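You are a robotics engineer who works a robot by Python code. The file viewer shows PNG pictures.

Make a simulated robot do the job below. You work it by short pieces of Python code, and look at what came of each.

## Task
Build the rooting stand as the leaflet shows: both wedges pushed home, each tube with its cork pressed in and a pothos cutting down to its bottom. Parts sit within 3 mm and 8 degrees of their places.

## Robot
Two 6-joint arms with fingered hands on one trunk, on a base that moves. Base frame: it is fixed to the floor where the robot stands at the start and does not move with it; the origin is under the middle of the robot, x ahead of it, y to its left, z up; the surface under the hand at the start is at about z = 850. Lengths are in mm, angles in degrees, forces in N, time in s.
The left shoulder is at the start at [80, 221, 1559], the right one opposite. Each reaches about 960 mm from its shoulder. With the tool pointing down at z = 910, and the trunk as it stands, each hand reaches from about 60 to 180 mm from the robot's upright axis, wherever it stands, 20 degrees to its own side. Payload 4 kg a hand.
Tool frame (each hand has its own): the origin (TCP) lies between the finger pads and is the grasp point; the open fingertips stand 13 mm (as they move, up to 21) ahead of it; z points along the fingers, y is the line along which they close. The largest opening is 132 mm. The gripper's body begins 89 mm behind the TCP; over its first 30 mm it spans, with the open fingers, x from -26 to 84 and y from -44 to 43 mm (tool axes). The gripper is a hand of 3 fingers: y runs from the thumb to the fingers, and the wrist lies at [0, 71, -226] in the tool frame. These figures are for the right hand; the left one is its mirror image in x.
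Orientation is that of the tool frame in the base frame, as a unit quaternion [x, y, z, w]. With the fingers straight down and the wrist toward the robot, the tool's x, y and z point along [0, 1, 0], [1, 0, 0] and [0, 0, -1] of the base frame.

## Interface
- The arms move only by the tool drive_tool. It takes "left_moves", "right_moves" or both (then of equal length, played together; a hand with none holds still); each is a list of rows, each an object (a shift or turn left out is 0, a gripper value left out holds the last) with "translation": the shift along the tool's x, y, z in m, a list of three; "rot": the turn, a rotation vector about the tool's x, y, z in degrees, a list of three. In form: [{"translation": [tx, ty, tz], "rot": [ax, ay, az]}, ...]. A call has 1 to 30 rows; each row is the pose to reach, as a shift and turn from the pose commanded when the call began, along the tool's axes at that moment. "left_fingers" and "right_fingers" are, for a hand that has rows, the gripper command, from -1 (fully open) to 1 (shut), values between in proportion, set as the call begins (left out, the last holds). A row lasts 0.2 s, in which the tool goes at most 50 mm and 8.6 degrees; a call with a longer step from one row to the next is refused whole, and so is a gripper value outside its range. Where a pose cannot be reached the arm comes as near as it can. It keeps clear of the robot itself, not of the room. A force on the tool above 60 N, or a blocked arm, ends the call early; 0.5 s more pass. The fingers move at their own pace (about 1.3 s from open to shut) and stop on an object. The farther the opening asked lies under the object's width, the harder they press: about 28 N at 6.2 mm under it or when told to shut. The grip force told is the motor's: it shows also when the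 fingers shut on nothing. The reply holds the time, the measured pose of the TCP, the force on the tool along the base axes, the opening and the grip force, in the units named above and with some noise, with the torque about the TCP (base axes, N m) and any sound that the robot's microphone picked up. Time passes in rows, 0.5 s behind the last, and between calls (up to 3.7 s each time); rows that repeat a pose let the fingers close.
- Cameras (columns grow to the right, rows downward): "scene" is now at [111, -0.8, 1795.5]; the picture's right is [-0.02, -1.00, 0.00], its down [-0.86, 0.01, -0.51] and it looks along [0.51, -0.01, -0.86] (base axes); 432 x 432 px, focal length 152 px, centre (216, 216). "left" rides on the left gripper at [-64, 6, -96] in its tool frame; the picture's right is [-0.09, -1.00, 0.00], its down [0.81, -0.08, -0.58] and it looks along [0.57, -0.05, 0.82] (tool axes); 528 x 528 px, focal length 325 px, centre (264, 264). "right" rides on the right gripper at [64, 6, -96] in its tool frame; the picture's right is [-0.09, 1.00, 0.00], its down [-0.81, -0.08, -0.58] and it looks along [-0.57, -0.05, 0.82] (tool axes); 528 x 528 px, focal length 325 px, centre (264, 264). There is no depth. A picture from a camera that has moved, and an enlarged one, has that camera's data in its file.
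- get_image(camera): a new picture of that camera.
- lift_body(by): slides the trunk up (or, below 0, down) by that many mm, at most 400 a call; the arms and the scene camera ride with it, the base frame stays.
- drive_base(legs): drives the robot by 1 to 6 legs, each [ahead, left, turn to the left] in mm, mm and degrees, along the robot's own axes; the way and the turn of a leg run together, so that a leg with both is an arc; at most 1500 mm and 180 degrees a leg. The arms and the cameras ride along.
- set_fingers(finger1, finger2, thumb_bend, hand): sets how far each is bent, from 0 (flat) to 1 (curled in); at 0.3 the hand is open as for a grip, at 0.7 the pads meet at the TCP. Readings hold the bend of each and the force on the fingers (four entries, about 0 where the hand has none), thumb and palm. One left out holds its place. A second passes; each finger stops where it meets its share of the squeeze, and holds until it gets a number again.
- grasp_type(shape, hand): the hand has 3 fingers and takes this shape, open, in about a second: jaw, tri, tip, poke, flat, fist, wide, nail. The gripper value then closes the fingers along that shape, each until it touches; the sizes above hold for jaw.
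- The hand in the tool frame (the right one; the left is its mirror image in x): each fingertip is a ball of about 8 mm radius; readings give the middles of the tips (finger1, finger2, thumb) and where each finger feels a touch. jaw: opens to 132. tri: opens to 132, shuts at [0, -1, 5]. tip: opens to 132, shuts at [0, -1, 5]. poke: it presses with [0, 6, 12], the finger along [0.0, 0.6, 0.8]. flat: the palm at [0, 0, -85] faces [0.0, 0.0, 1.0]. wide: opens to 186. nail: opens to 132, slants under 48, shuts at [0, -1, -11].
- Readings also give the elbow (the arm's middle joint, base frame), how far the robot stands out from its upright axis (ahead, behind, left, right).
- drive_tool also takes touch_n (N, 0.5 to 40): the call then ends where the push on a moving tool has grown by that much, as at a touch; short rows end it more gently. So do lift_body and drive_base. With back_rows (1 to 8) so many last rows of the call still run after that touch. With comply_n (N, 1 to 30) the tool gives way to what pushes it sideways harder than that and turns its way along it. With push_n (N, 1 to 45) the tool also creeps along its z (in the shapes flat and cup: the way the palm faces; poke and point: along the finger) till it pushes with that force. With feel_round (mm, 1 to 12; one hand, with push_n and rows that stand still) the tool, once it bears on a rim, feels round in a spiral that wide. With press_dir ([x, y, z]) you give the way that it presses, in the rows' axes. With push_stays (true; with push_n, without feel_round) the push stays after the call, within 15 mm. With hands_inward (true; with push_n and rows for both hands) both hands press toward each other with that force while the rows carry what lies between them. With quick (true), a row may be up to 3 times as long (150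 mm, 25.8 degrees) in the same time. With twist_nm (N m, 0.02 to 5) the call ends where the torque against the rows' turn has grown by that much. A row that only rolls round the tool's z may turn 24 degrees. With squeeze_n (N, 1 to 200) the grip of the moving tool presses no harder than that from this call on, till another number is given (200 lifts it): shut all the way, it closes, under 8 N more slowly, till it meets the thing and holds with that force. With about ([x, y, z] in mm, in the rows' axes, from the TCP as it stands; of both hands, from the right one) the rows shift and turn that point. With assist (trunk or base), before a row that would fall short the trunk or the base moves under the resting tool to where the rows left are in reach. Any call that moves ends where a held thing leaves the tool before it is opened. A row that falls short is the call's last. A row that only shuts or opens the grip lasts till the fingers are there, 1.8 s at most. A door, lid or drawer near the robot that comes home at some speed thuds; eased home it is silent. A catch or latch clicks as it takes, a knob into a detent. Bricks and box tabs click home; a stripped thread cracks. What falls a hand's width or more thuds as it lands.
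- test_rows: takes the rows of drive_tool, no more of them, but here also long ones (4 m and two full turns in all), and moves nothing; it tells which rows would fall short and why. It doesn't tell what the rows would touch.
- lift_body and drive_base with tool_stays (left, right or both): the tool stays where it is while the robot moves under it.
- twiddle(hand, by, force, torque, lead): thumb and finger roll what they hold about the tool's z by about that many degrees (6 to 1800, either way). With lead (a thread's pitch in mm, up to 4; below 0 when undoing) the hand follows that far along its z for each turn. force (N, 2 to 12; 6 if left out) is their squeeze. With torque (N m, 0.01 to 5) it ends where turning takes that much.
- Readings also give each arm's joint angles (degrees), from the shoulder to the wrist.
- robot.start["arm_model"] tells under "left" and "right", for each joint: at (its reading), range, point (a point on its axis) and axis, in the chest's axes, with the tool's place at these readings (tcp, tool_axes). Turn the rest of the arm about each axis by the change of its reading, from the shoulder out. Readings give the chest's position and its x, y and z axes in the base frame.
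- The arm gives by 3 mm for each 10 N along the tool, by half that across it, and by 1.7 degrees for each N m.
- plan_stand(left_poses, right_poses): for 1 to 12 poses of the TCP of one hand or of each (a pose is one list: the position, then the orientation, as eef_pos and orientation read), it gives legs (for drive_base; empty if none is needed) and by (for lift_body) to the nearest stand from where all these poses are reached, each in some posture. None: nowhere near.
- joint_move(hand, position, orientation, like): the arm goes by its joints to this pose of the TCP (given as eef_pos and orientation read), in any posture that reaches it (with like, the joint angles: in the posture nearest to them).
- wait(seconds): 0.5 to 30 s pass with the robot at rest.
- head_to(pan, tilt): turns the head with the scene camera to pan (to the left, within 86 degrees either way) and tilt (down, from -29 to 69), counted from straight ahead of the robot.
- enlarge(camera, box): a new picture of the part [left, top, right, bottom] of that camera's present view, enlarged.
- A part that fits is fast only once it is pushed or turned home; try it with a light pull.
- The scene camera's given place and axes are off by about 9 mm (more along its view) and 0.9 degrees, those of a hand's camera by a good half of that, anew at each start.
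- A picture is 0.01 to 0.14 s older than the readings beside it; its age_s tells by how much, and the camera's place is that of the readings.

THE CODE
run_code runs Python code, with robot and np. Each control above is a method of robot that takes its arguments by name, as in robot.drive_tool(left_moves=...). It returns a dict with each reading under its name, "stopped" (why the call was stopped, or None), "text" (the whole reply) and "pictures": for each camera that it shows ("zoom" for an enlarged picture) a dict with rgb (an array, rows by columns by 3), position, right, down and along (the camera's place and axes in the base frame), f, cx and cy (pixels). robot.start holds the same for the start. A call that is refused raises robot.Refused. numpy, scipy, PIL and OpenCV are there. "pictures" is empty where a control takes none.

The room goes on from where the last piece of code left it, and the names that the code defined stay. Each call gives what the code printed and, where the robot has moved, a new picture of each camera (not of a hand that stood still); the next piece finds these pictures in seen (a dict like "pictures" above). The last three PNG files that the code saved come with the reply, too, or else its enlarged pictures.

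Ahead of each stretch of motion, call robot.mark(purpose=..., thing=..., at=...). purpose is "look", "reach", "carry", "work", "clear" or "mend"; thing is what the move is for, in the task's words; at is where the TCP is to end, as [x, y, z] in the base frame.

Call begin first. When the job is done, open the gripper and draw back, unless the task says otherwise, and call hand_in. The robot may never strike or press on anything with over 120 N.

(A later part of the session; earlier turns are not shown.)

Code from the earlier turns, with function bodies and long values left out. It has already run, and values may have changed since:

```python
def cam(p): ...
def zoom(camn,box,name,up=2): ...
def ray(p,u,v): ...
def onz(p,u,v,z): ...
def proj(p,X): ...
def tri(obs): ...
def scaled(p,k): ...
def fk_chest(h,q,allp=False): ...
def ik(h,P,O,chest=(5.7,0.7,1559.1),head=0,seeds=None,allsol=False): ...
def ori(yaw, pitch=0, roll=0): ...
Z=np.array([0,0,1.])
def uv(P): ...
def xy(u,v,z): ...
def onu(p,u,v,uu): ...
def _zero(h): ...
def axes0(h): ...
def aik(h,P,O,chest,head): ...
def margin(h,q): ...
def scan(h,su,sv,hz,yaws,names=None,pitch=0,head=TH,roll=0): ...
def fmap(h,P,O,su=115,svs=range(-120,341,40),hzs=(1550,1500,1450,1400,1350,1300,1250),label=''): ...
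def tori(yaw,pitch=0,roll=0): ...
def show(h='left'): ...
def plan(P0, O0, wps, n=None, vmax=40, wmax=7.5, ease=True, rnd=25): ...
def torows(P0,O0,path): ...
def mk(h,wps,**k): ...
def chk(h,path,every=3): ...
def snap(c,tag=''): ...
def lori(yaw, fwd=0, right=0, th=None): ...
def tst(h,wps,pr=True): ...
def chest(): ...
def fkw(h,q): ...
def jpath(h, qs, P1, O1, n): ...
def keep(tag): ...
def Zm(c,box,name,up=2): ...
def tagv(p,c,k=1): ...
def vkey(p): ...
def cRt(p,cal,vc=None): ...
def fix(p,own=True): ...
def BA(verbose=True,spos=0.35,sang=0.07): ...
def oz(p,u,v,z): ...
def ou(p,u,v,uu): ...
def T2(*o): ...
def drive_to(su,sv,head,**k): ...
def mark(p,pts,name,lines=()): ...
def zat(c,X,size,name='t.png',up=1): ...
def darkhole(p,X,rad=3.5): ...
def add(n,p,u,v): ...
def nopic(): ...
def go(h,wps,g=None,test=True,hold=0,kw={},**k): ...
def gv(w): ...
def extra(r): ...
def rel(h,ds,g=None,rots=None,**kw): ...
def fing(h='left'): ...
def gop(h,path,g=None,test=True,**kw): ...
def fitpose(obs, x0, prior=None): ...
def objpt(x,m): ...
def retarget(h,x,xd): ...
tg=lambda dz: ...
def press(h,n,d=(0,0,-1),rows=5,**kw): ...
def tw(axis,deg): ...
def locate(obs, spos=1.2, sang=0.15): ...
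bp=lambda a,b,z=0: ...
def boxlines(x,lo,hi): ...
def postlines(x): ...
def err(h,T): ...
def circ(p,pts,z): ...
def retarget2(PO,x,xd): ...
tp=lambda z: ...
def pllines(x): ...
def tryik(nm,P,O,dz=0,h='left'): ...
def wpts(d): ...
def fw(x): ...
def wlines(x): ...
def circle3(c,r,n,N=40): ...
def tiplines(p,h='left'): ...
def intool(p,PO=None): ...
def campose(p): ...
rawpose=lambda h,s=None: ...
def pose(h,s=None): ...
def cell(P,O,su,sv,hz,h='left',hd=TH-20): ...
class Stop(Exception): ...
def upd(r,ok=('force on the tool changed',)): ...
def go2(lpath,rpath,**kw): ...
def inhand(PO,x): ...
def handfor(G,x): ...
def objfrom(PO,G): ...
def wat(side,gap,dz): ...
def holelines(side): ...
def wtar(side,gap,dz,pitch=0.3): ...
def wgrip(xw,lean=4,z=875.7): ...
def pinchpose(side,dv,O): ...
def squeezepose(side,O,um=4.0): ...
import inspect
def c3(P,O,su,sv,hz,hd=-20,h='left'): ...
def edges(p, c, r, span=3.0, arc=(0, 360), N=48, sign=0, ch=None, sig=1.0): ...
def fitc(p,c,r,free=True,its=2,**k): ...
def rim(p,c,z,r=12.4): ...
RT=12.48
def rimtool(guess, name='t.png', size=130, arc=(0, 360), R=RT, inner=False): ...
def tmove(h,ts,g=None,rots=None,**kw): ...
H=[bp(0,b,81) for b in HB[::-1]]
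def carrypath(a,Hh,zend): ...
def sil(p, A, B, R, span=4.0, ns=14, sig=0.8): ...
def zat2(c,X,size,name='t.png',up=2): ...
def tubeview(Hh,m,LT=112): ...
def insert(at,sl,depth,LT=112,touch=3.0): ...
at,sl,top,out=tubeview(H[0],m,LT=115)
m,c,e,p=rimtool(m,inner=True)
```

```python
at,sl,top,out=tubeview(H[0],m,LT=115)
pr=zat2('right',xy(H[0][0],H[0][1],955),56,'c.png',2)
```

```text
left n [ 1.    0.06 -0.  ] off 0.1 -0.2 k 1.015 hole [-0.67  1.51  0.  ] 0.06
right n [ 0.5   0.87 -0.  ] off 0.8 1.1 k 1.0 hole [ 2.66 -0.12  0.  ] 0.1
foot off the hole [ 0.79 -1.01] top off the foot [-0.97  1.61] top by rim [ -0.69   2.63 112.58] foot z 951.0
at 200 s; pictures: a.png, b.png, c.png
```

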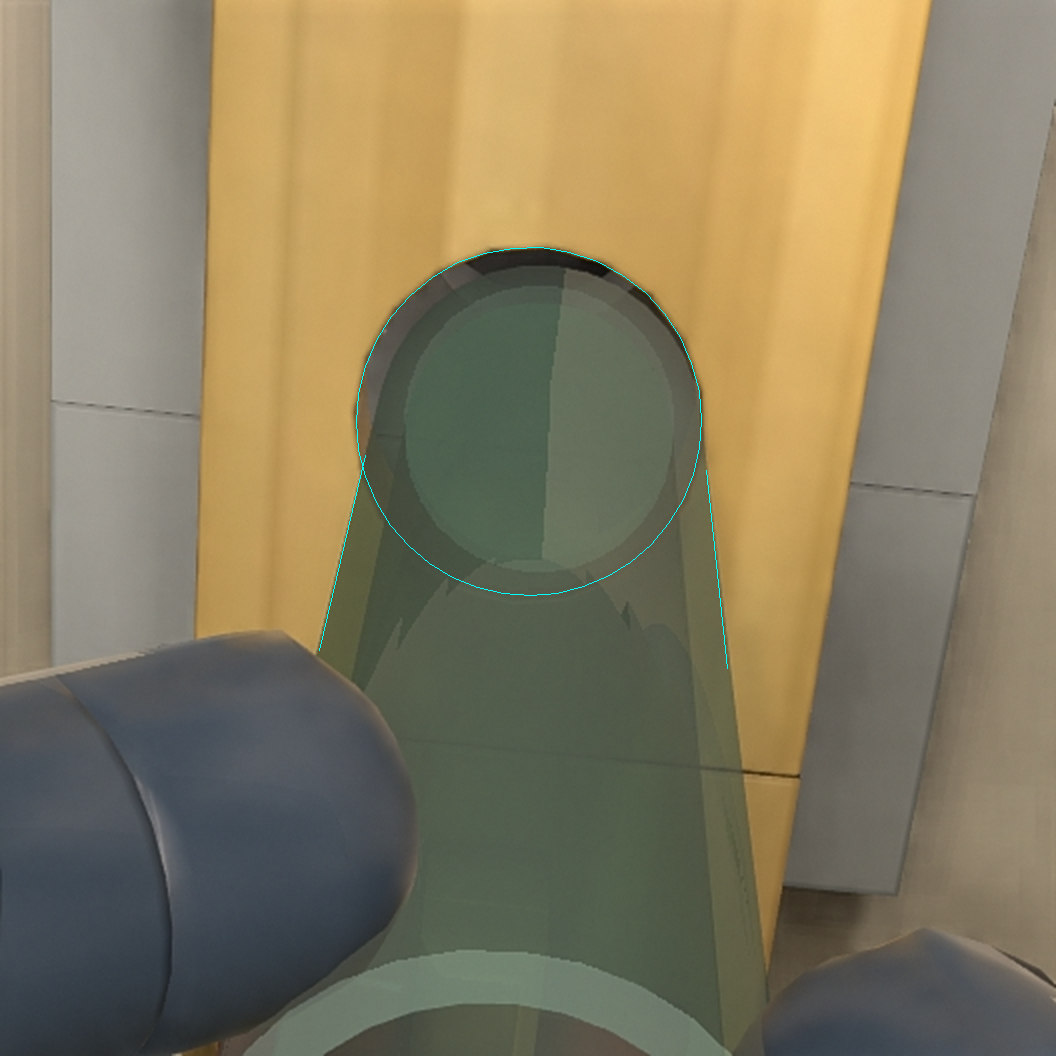

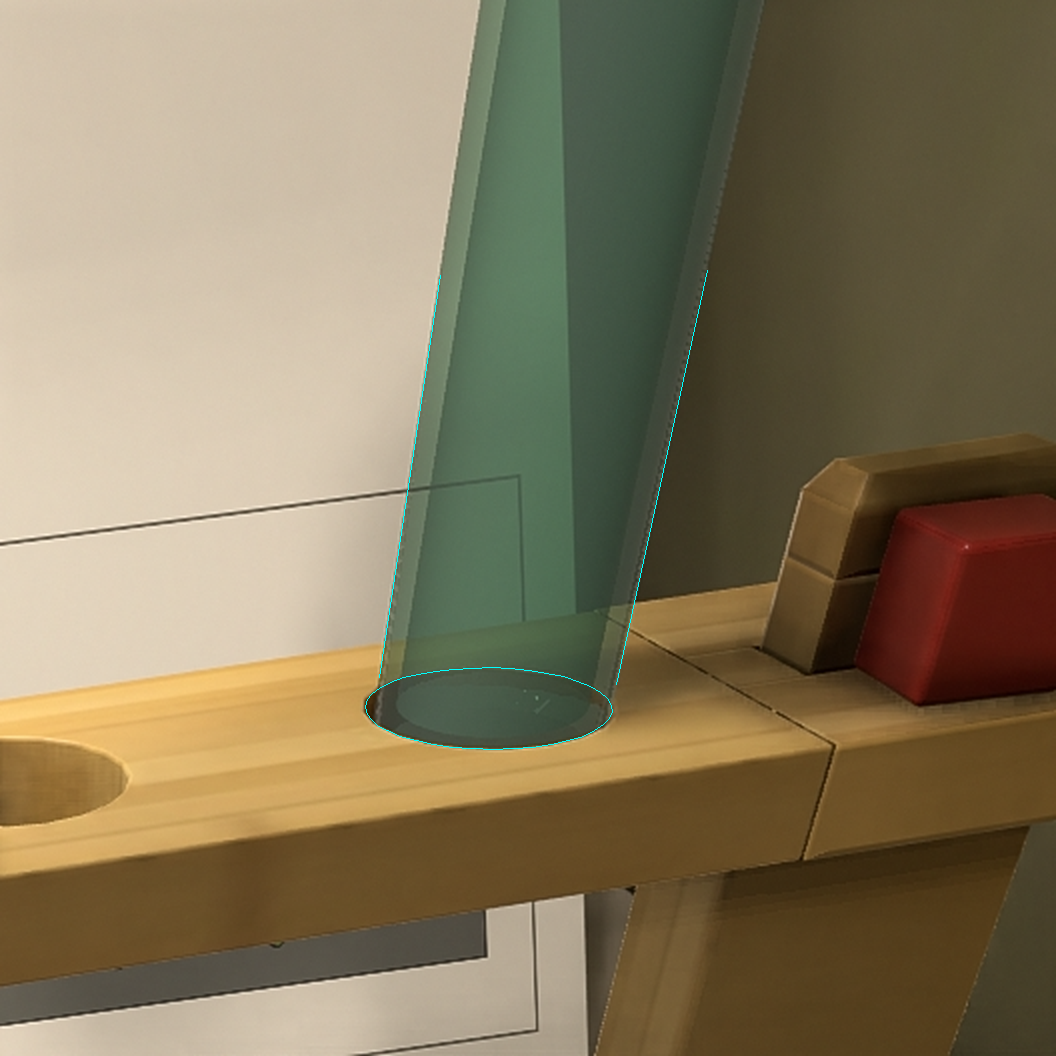

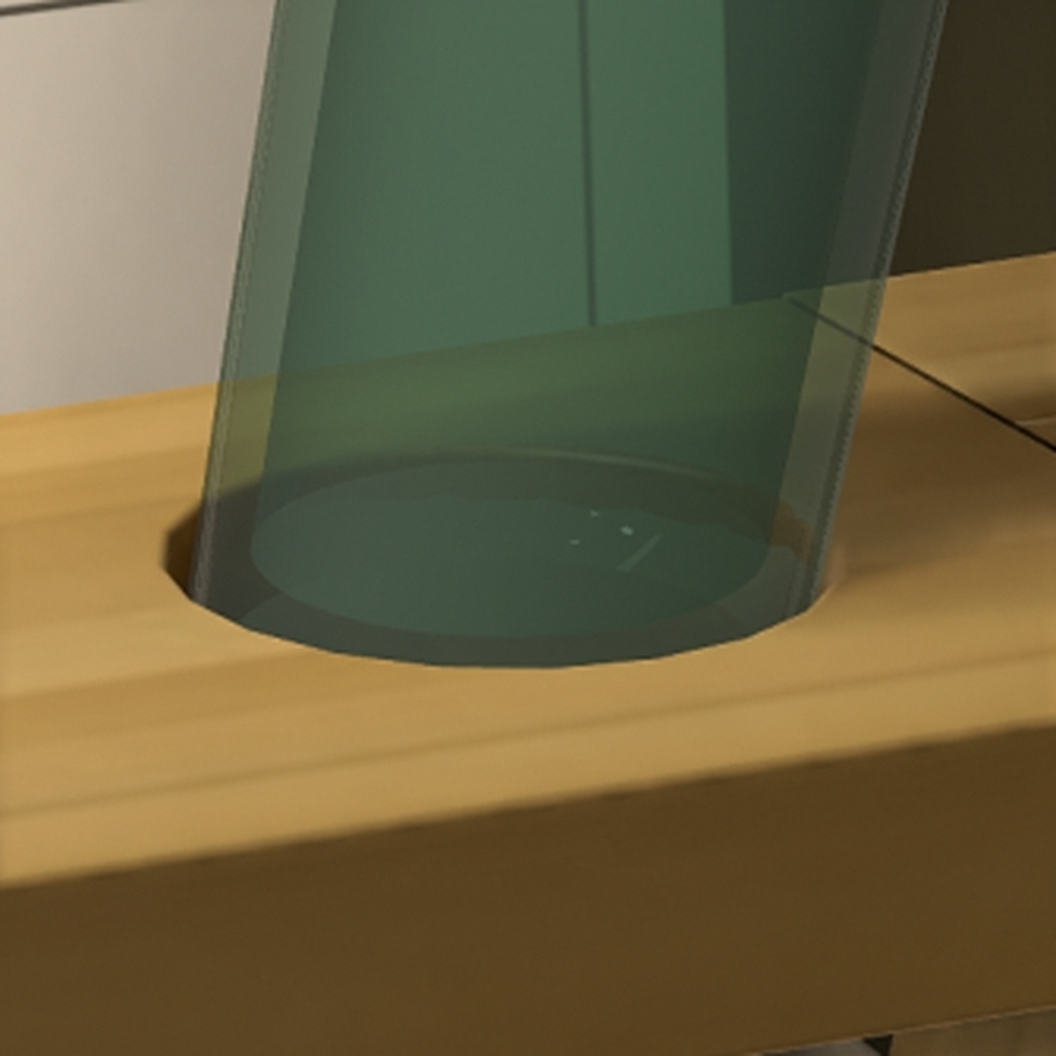

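```python
robot.mark(purpose='mend',thing='tube',at=xy(H[0][0],H[0][1],1064).tolist())
d=np.r_[-at,0]
rel('left',[(0,0,2.0),d+[0,0,2.0]])
m,c,e,p=rimtool(m,inner=True); print(m,c,e)
at,sl,top,out=tubeview(H[0],m,LT=115)
```

```text
t=200.6 stop=None left uvz=[ 571.31 -310.57 1063.48] F=[-0.65 -0.39 -1.  ] M=[-0.    0.02 -0.01] gap=20.0 grip=13.6 q=[-44.1, 42.1, 0.0, 70.0, -34.5, -92.5, -123.8] z=[-0.02  0.01 -1.  ] y=[-1.    0.    0.02]
[ 1.38  2.74 -3.24] [ 568.64 -311.97 1066.77] 0.01
left n [ 1.    0.09 -0.  ] off -2.9 -2.9 k 1.015 hole [-1.82  1.38  0.  ] 0.07
right n [ 0.5   0.87 -0.  ] off 0.9 1.1 k 1.007 hole [0.61 0.48 0.  ] 0.08
foot off the hole [-1.32  0.95] top off the foot [-0.07  0.74] top by rim [ -2.7    2.83 113.32] foot z 951.8
at 201 s; pictures: scene, t.png, a.png, b.png
```

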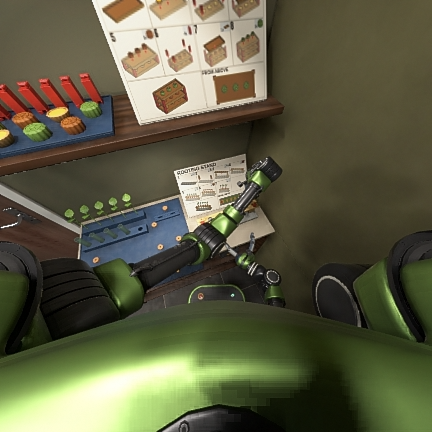

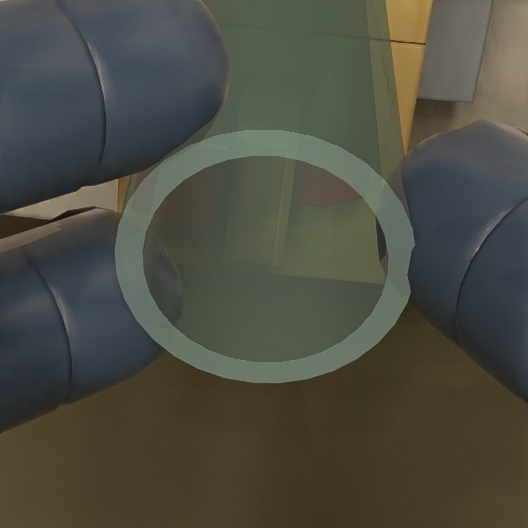

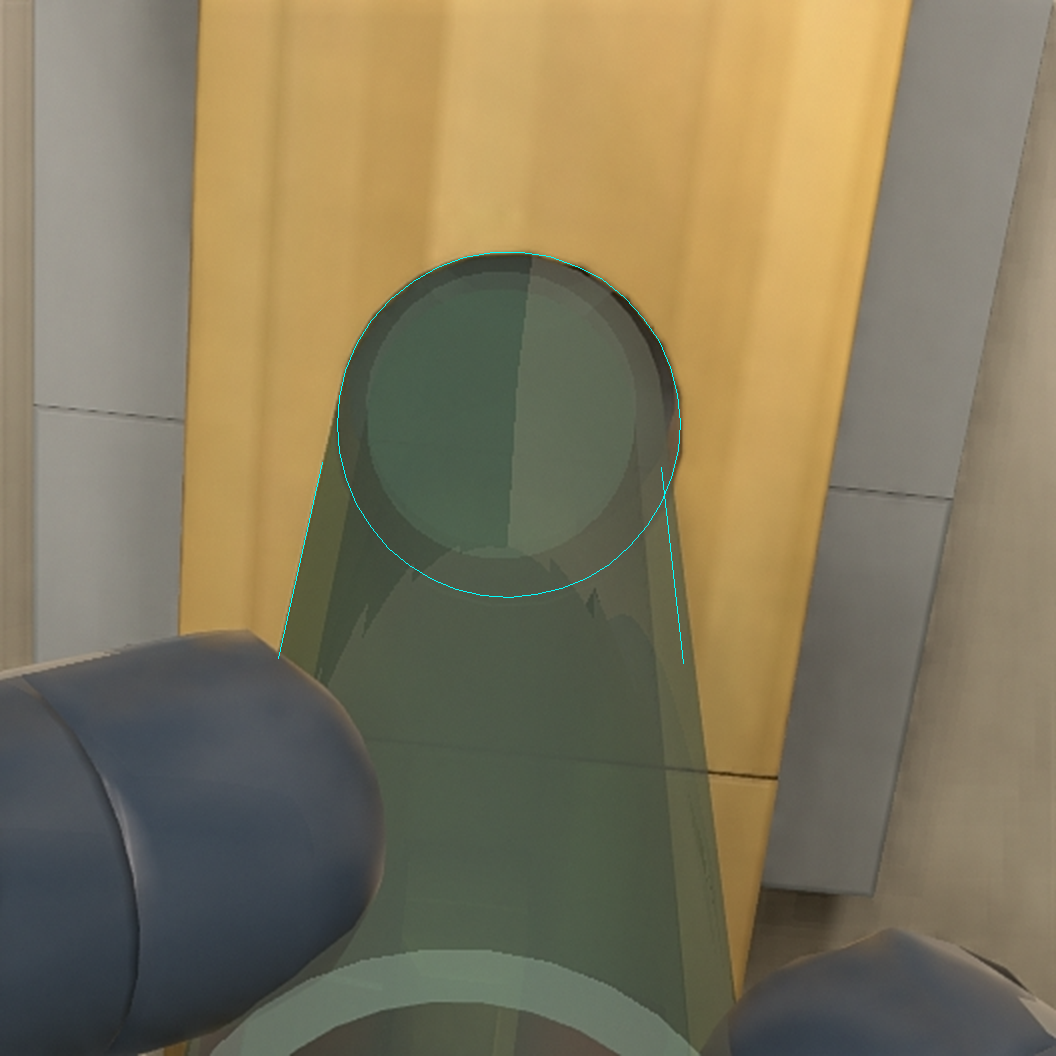

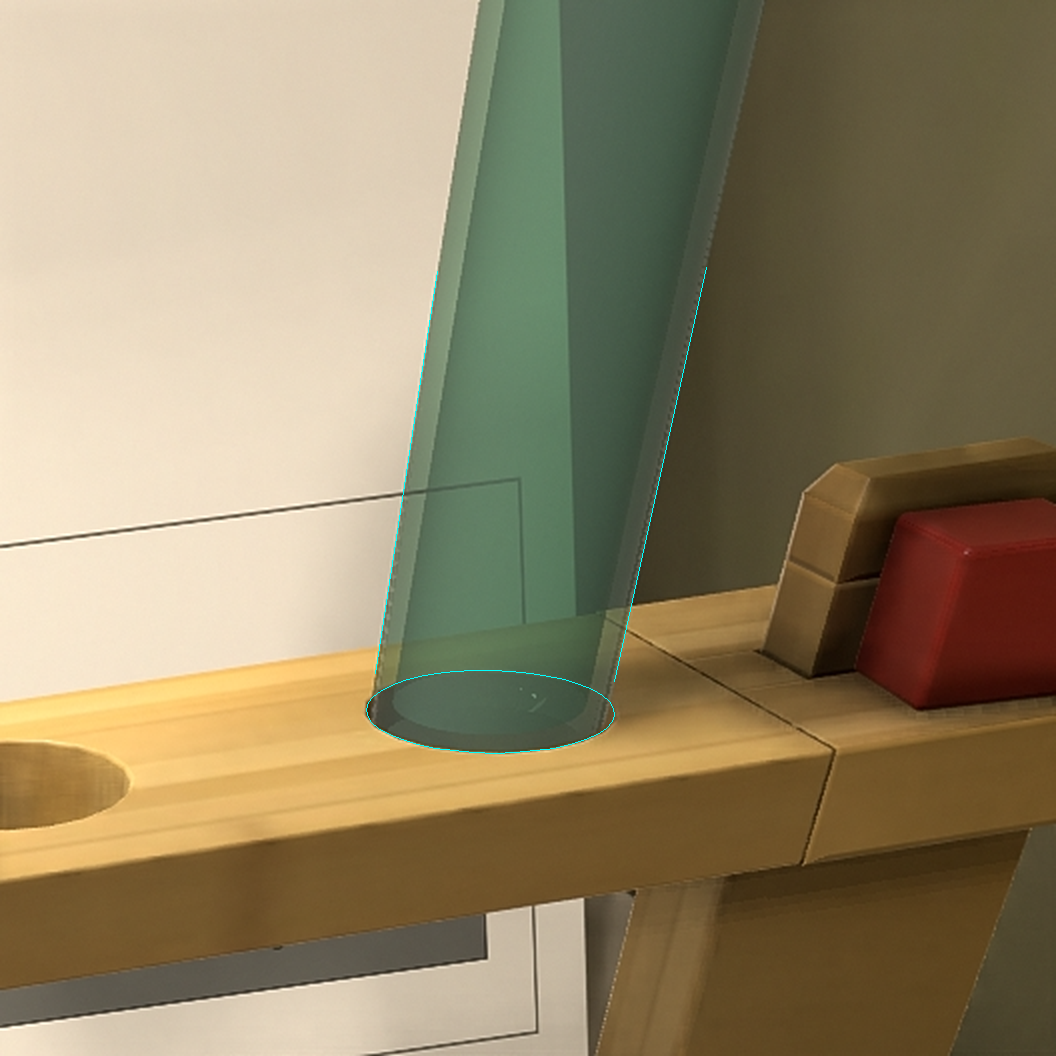

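```python
src=inspect.getsource(sil).replace('np.linspace(0.985,1.015,5)','np.linspace(0.96,1.055,13)').replace('s=np.arange(-Re-span-1,Re+span+1,st)','s=np.arange(-Re-span-2,Re+span+2,st)'); exec(src)
at,sl,top,out=tubeview(H[0],m,LT=115)
rel('left',[np.r_[-at,0]])
at,sl,top,out=tubeview(H[0],m,LT=115)
```

```text
left n [ 1.    0.09 -0.  ] off -2.5 -2.6 k 1.047 hole [-1.82  1.38  0.  ] 0.06
right n [ 0.5   0.87 -0.  ] off 0.9 1.1 k 1.007 hole [0.61 0.48 0.  ] 0.08
foot off the hole [-0.88  0.69] top off the foot [-0.38  0.92] top by rim [ -2.7    2.83 113.32] foot z 951.8
t=201.1 stop=None left uvz=[ 573.05 -310.57 1063.74] F=[-0.17 -0.22 -1.2 ] M=[ 0.03 -0.01  0.03] gap=20.0 grip=13.5 q=[-44.1, 42.3, 0.0, 69.7, -34.4, -92.4, -123.7] z=[-0.02  0.01 -1.  ] y=[-1.    0.    0.02]
left n [ 1.    0.07 -0.  ] off -1.1 -1.0 k 1.047 hole [-0.85  1.66  0.  ] 0.03
right n [ 0.5   0.87 -0.  ] off 1.1 1.2 k 1.007 hole [0.58 0.5  0.  ] 0.07
foot off the hole [-0.42  0.66] top off the foot [0.28 0.19] top by rim [ -0.95   2.82 113.58] foot z 952.0
at 201 s; pictures: scene, a.png, b.png
```

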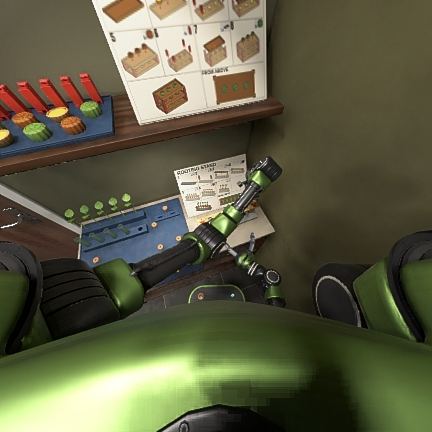

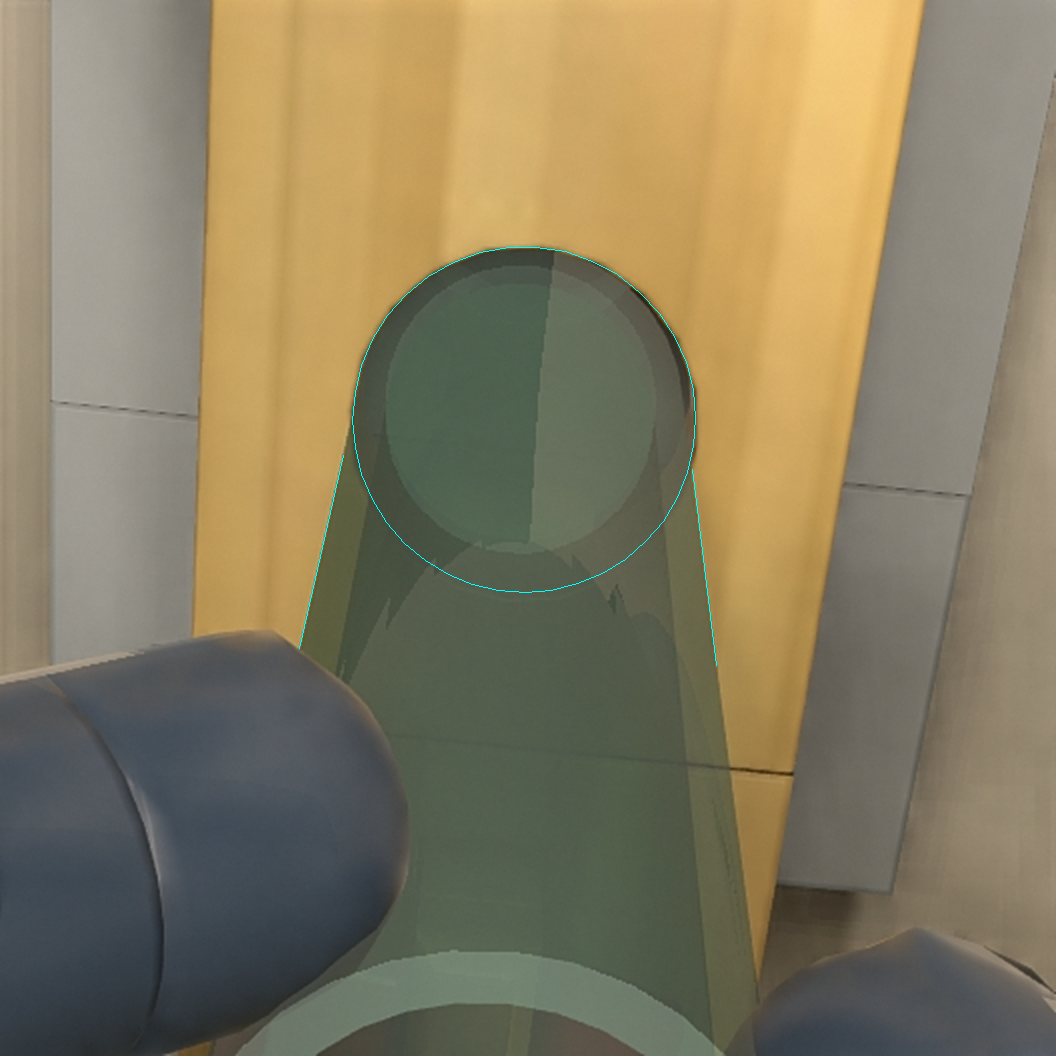

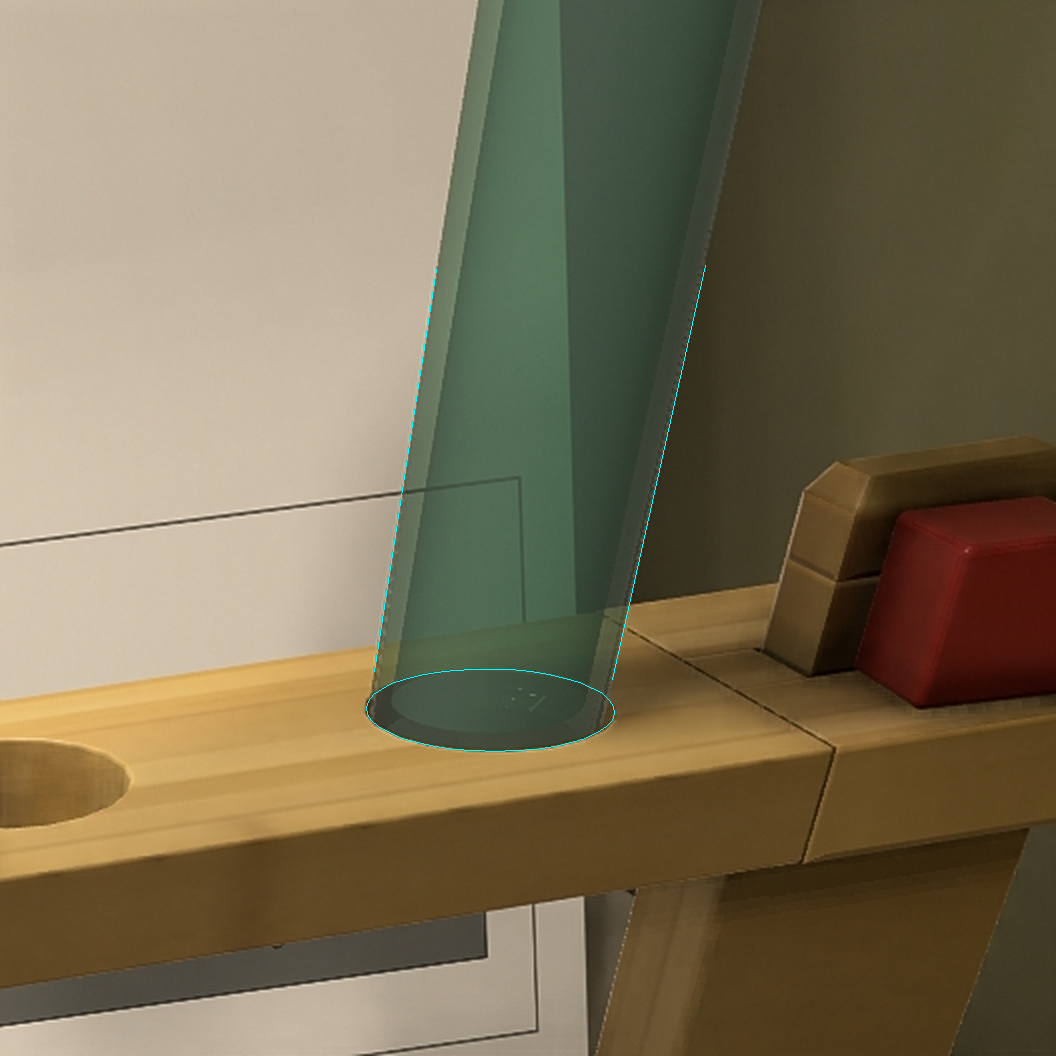

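```python
robot.mark(purpose='carry',thing='tube',at=xy(H[0][0],H[0][1],972).tolist())
r=insert(at*0.5,sl*0,96,LT=115,touch=3.5); fing()
m,c,e,p=rimtool(m,inner=True); print(m,c,e)
pr=zat2('right',xy(H[0][0],H[0][1],925),190,'b.png',2)
```

```text
t=202.4 stop=stopped in row 4 (left hand): the force on the tool changed by as much as was asked; the commanded pose now lies on the row's line, as far along as the tool got left uvz=[ 574.35 -312.37 1060.58] F=[-0.75 -0.4   2.1 ] M=[-0.01  0.02  0.05] gap=20.3 grip=14.0 q=[-44.0, 42.6, 0.0, 68.9, -34.4, -91.9, -123.5] z=[-0.03  0.01 -1.  ] y=[-1.    0.    0.03]
  > stopped in row 4 (left hand): the force on the tool changed by as much as was asked; the commanded pose now lies on the row's line, as far along as the tool got
[[-12.4, 13.1, 4.7], [11.9, 17.3, 4.1], [-0.5, -16.0, 2.3]] [5.7, 7.9, 0.0, 0.1, 11.1, 0.0] {'left_touch': [[-6.5, 10.8, 4.4], [7.7, 11.5, 3.6], [0.8, -9.2, 3.0]]}
[ 1.94  2.69 -3.14] [ 571.74 -314.33 1063.78] 0.04
at 202 s; pictures: scene, t.png, b.png
```

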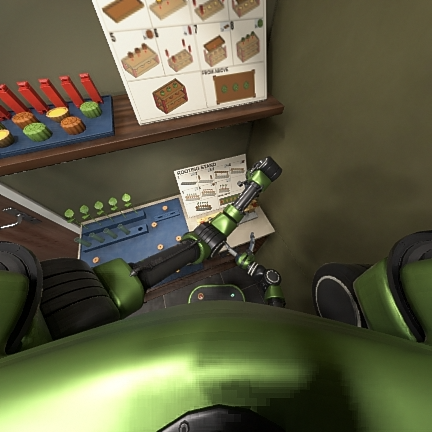

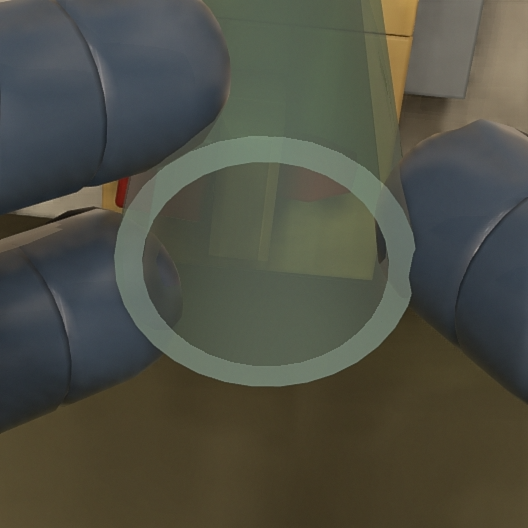

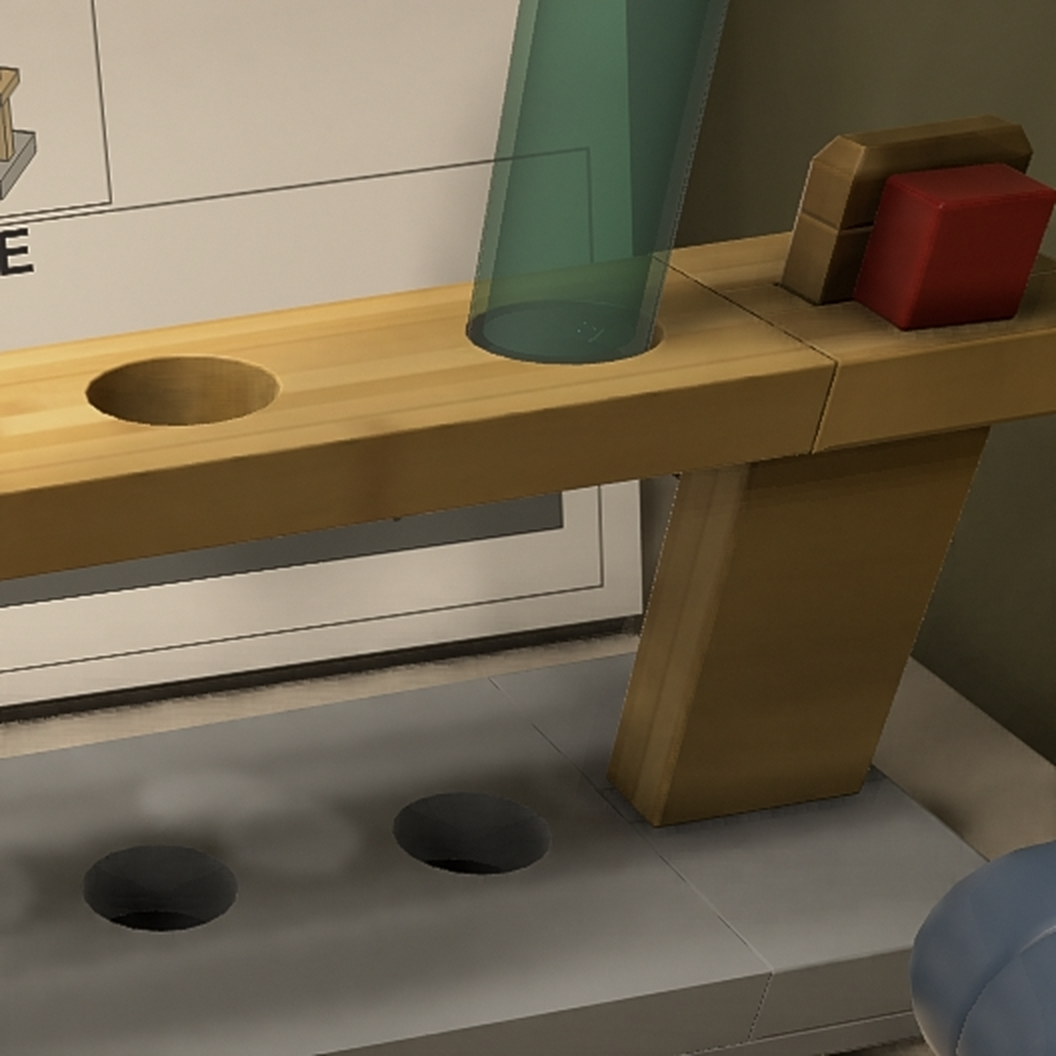

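```python
at,sl,top,out=tubeview(H[0],m,LT=115)
pr=zat2('right',xy(H[0][0],H[0][1],953),56,'c.png',2)
pl=zat2('left',xy(*H[1]),70,'b.png',2)
```

```text
left n [ 1.    0.04 -0.  ] off -1.0 -0.5 k 1.031 hole [-1.5   1.54  0.  ] 0.04
right n [ 0.5   0.87 -0.  ] off 1.4 1.3 k 1.0 hole [0.67 0.51 0.  ] 0.1
foot off the hole [0.3  0.57] top off the foot [ 1.49 -1.21] top by rim [  0.4    0.47 110.33] foot z 948.8
at 202 s; pictures: a.png, c.png, b.png
```

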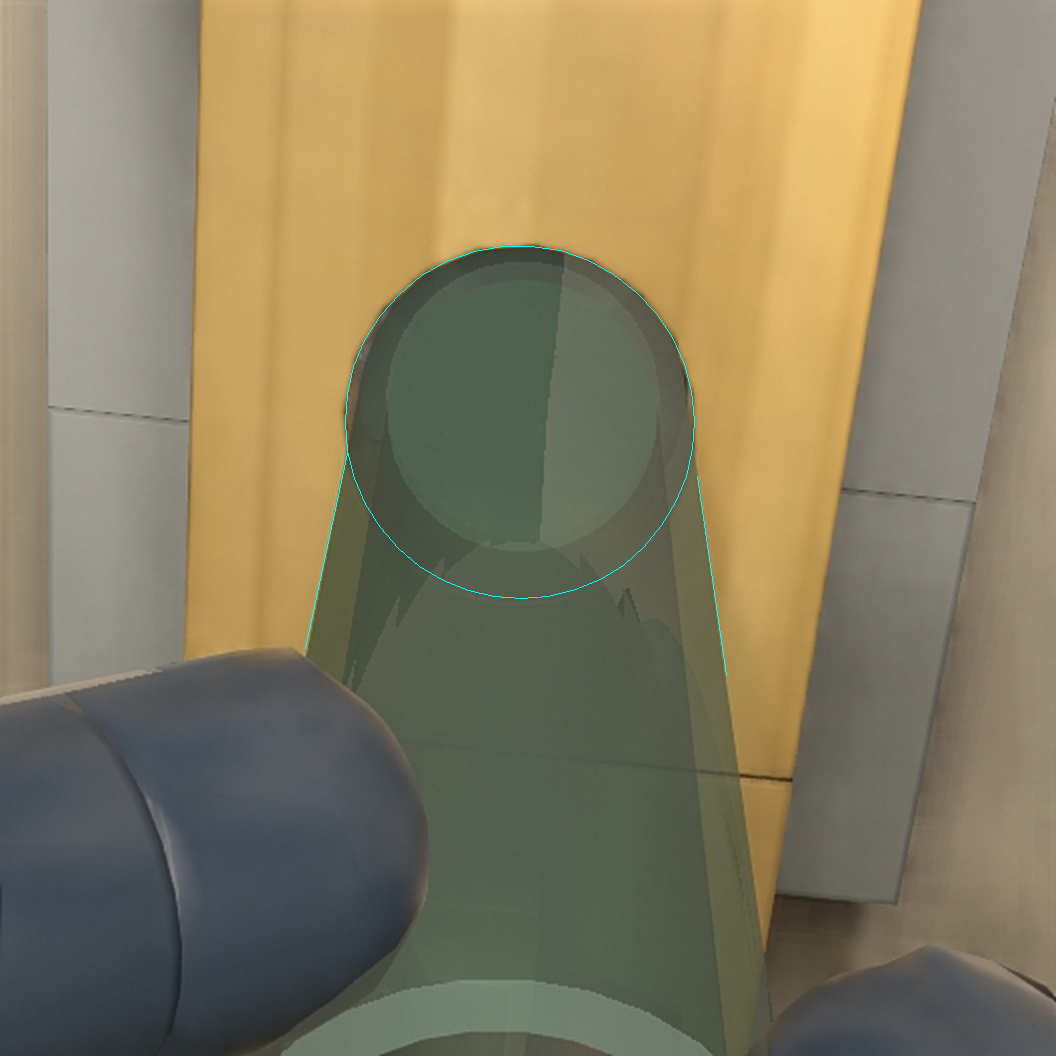

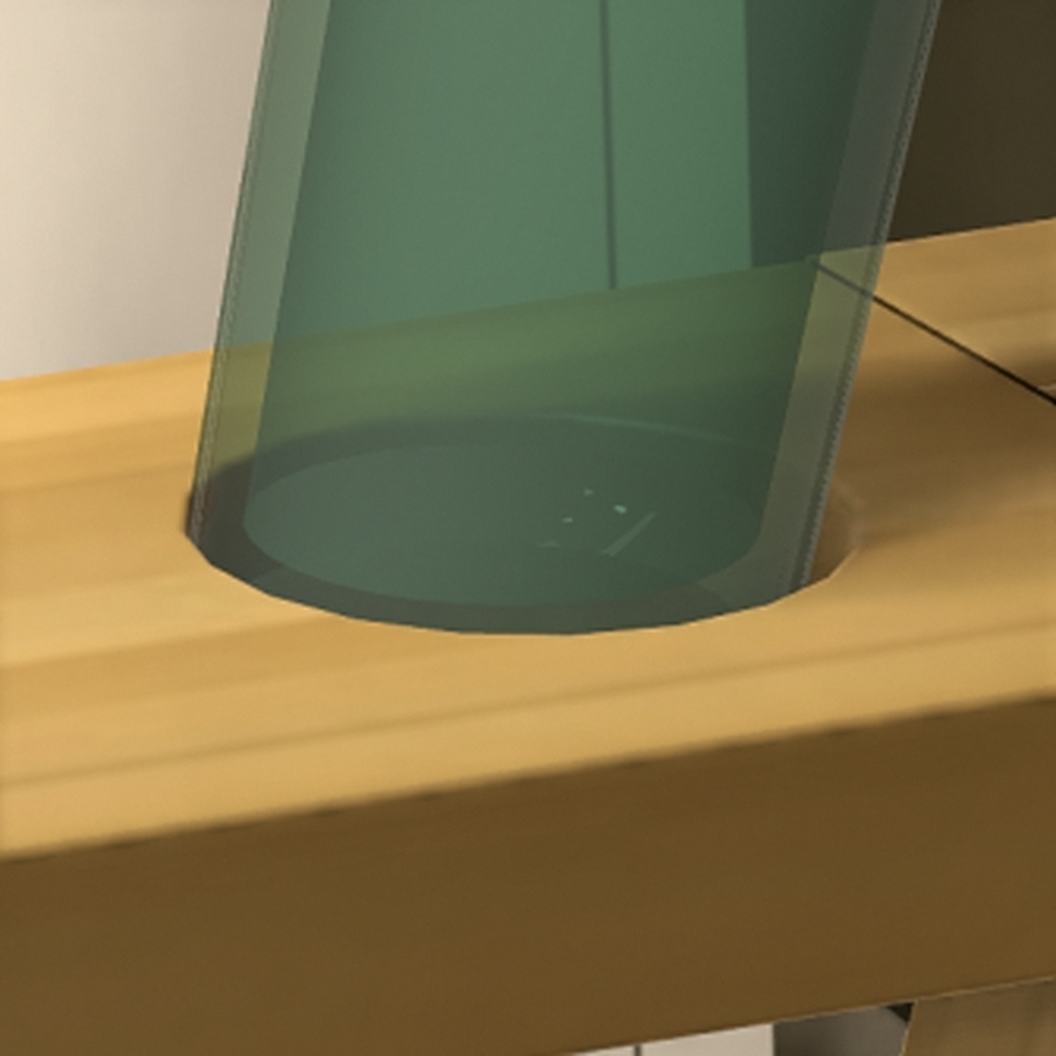

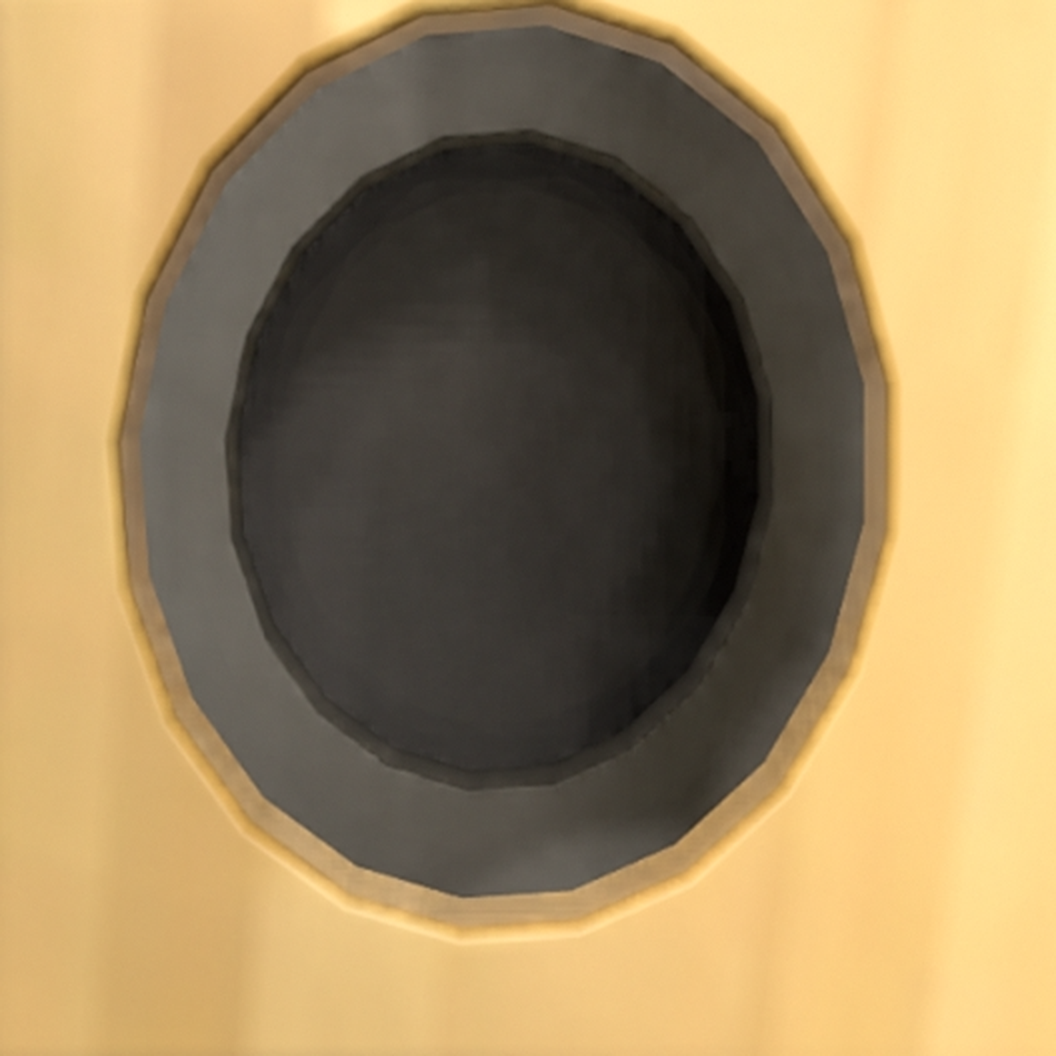

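```python
robot.mark(purpose='mend',thing='tube',at=xy(H[0][0],H[0][1],1064).tolist())
rel('left',[(-0.4,0,3.0),(-0.6,0,4.0)])
m,c,e,p=rimtool(m,inner=True); print(m,c,e)
def gaps(Hh,zc=957.0):
    # offset of the tube from the hole at the plate's top, with the whole visible rim fitted
    res=[]
    for cam,size,name in(('left',110,'a.png'),('right',100,'b.png')):
        p=zat2(cam,xy(Hh[0],Hh[1],zc+(14 if cam=='left' else 8)),size,name,2)
        arc=(-5,185) if cam=='left' else (55,245)
        c,rr,e,E=fitc(p,Hh,13.3,free=True,sign=1,span=3.0,arc=arc,ch=(1,0.3,-0.5),its=3,sig=1.5,N=60)
        A=np.r_[c[:2],zc]; B=np.r_[c[:2],zc+(36 if cam=='left' else 26)]
        n,o0,o1,k,L=sil(p,A,B,RT,span=4,sig=1.2,ns=20)
        mark(p,[],name,L+[circle3(xy(*c),rr,Z)])
        s=(o1-o0)/(B[2]-A[2]); res.append((n[:2],o0-s*(zc-Hh[2]),s)); print(cam,'r',round(rr,2),'e',round(e,2),'off',round(o0,2),round(o1,2),'k',round(k,3))
    N=np.array([r[0] for r in res]); at=np.linalg.solve(N,[r[1] for r in res]); sl=np.linalg.solve(N,[r[2] for r in res])
    print('off',at,'lean over 110',sl*110); return at,sl
at,sl=gaps(H[0])
```

```text
t=203.3 stop=None left uvz=[ 571.8  -311.56 1063.55] F=[-0.04  0.3   0.  ] M=[0.01 0.01 0.  ] gap=20.2 grip=13.7 q=[-44.0, 42.6, 0.0, 69.3, -34.4, -92.3, -123.7] z=[-0.02  0.01 -1.  ] y=[-1.    0.    0.02]
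[ 1.92  2.79 -2.79] [ 569.07 -313.49 1066.39] 0.03
left r 13.42 e 0.04 off 0.7 0.8 k 1.007
right r 13.37 e 0.04 off 1.0 0.8 k 1.007
off [0.66 0.8 ] lean over 110 [ 0.35 -1.18]
at 203 s; pictures: scene, left, t.png, a.png, b.png
```

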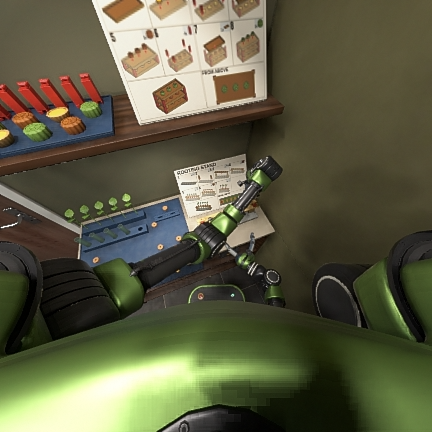

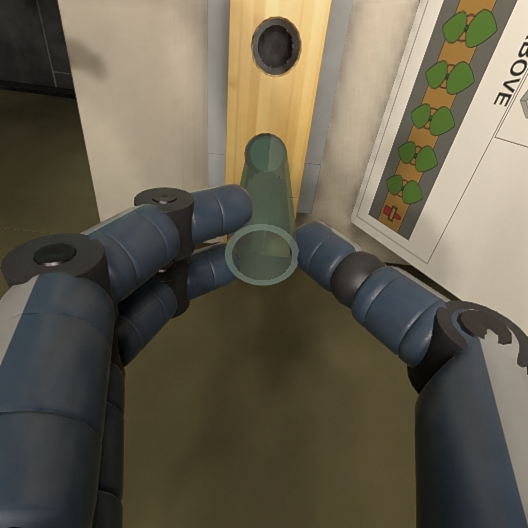

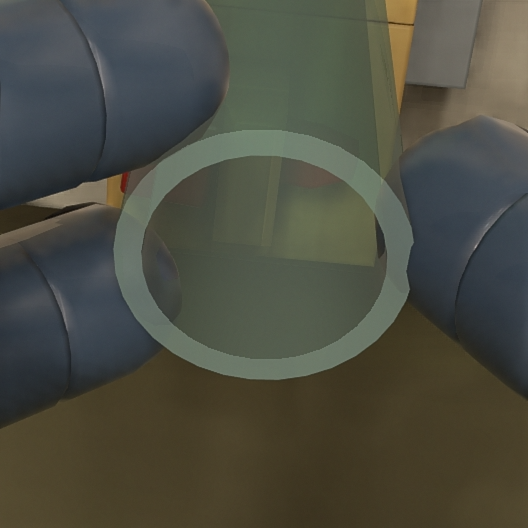

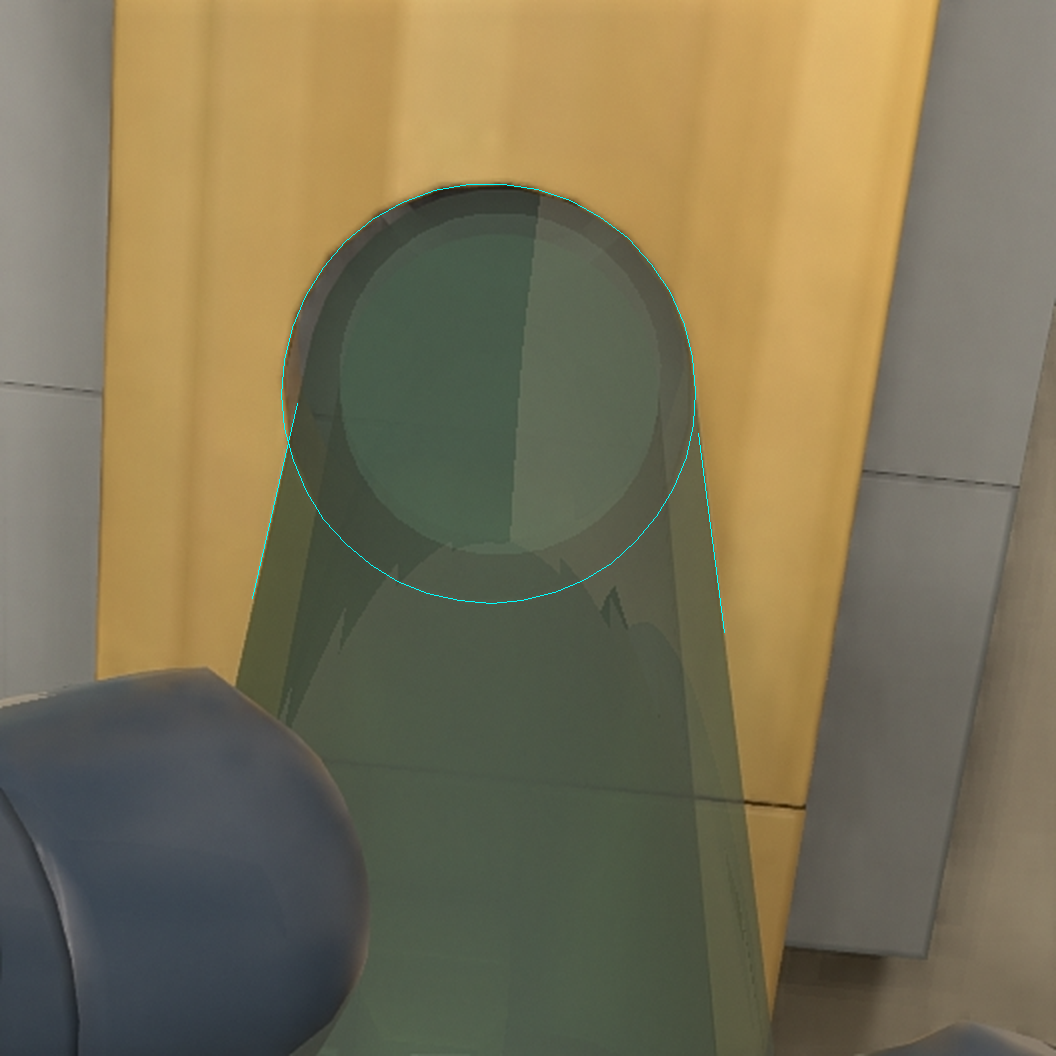

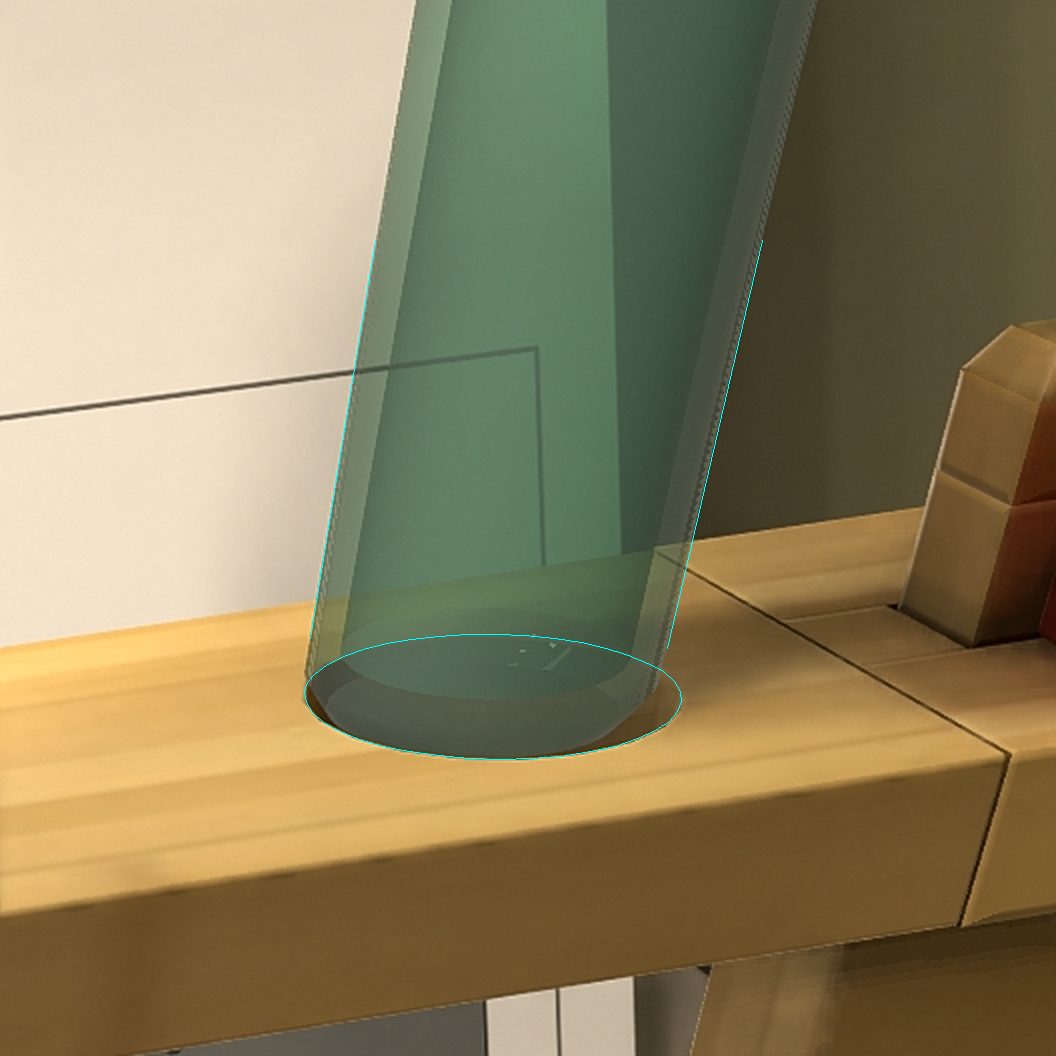

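```python
rel('left',[np.r_[-at,-1.3]])
at,sl=gaps(H[0])
```

```text
t=203.8 stop=None left uvz=[ 572.49 -312.57 1064.31] F=[-0.01  0.1  -0.9 ] M=[-0.01 -0.    0.  ] gap=20.2 grip=13.8 q=[-44.1, 42.5, 0.0, 69.4, -34.4, -92.3, -123.7] z=[-0.02  0.01 -1.  ] y=[-1.    0.    0.02]
left r 13.3 e 0.04 off 0.0 0.0 k 1.015
right r 13.4 e 0.04 off 0.8 0.5 k 1.007
off [-0.05  1.  ] lean over 110 [ 0.07 -1.51]
at 204 s; pictures: scene, a.png, b.png
```

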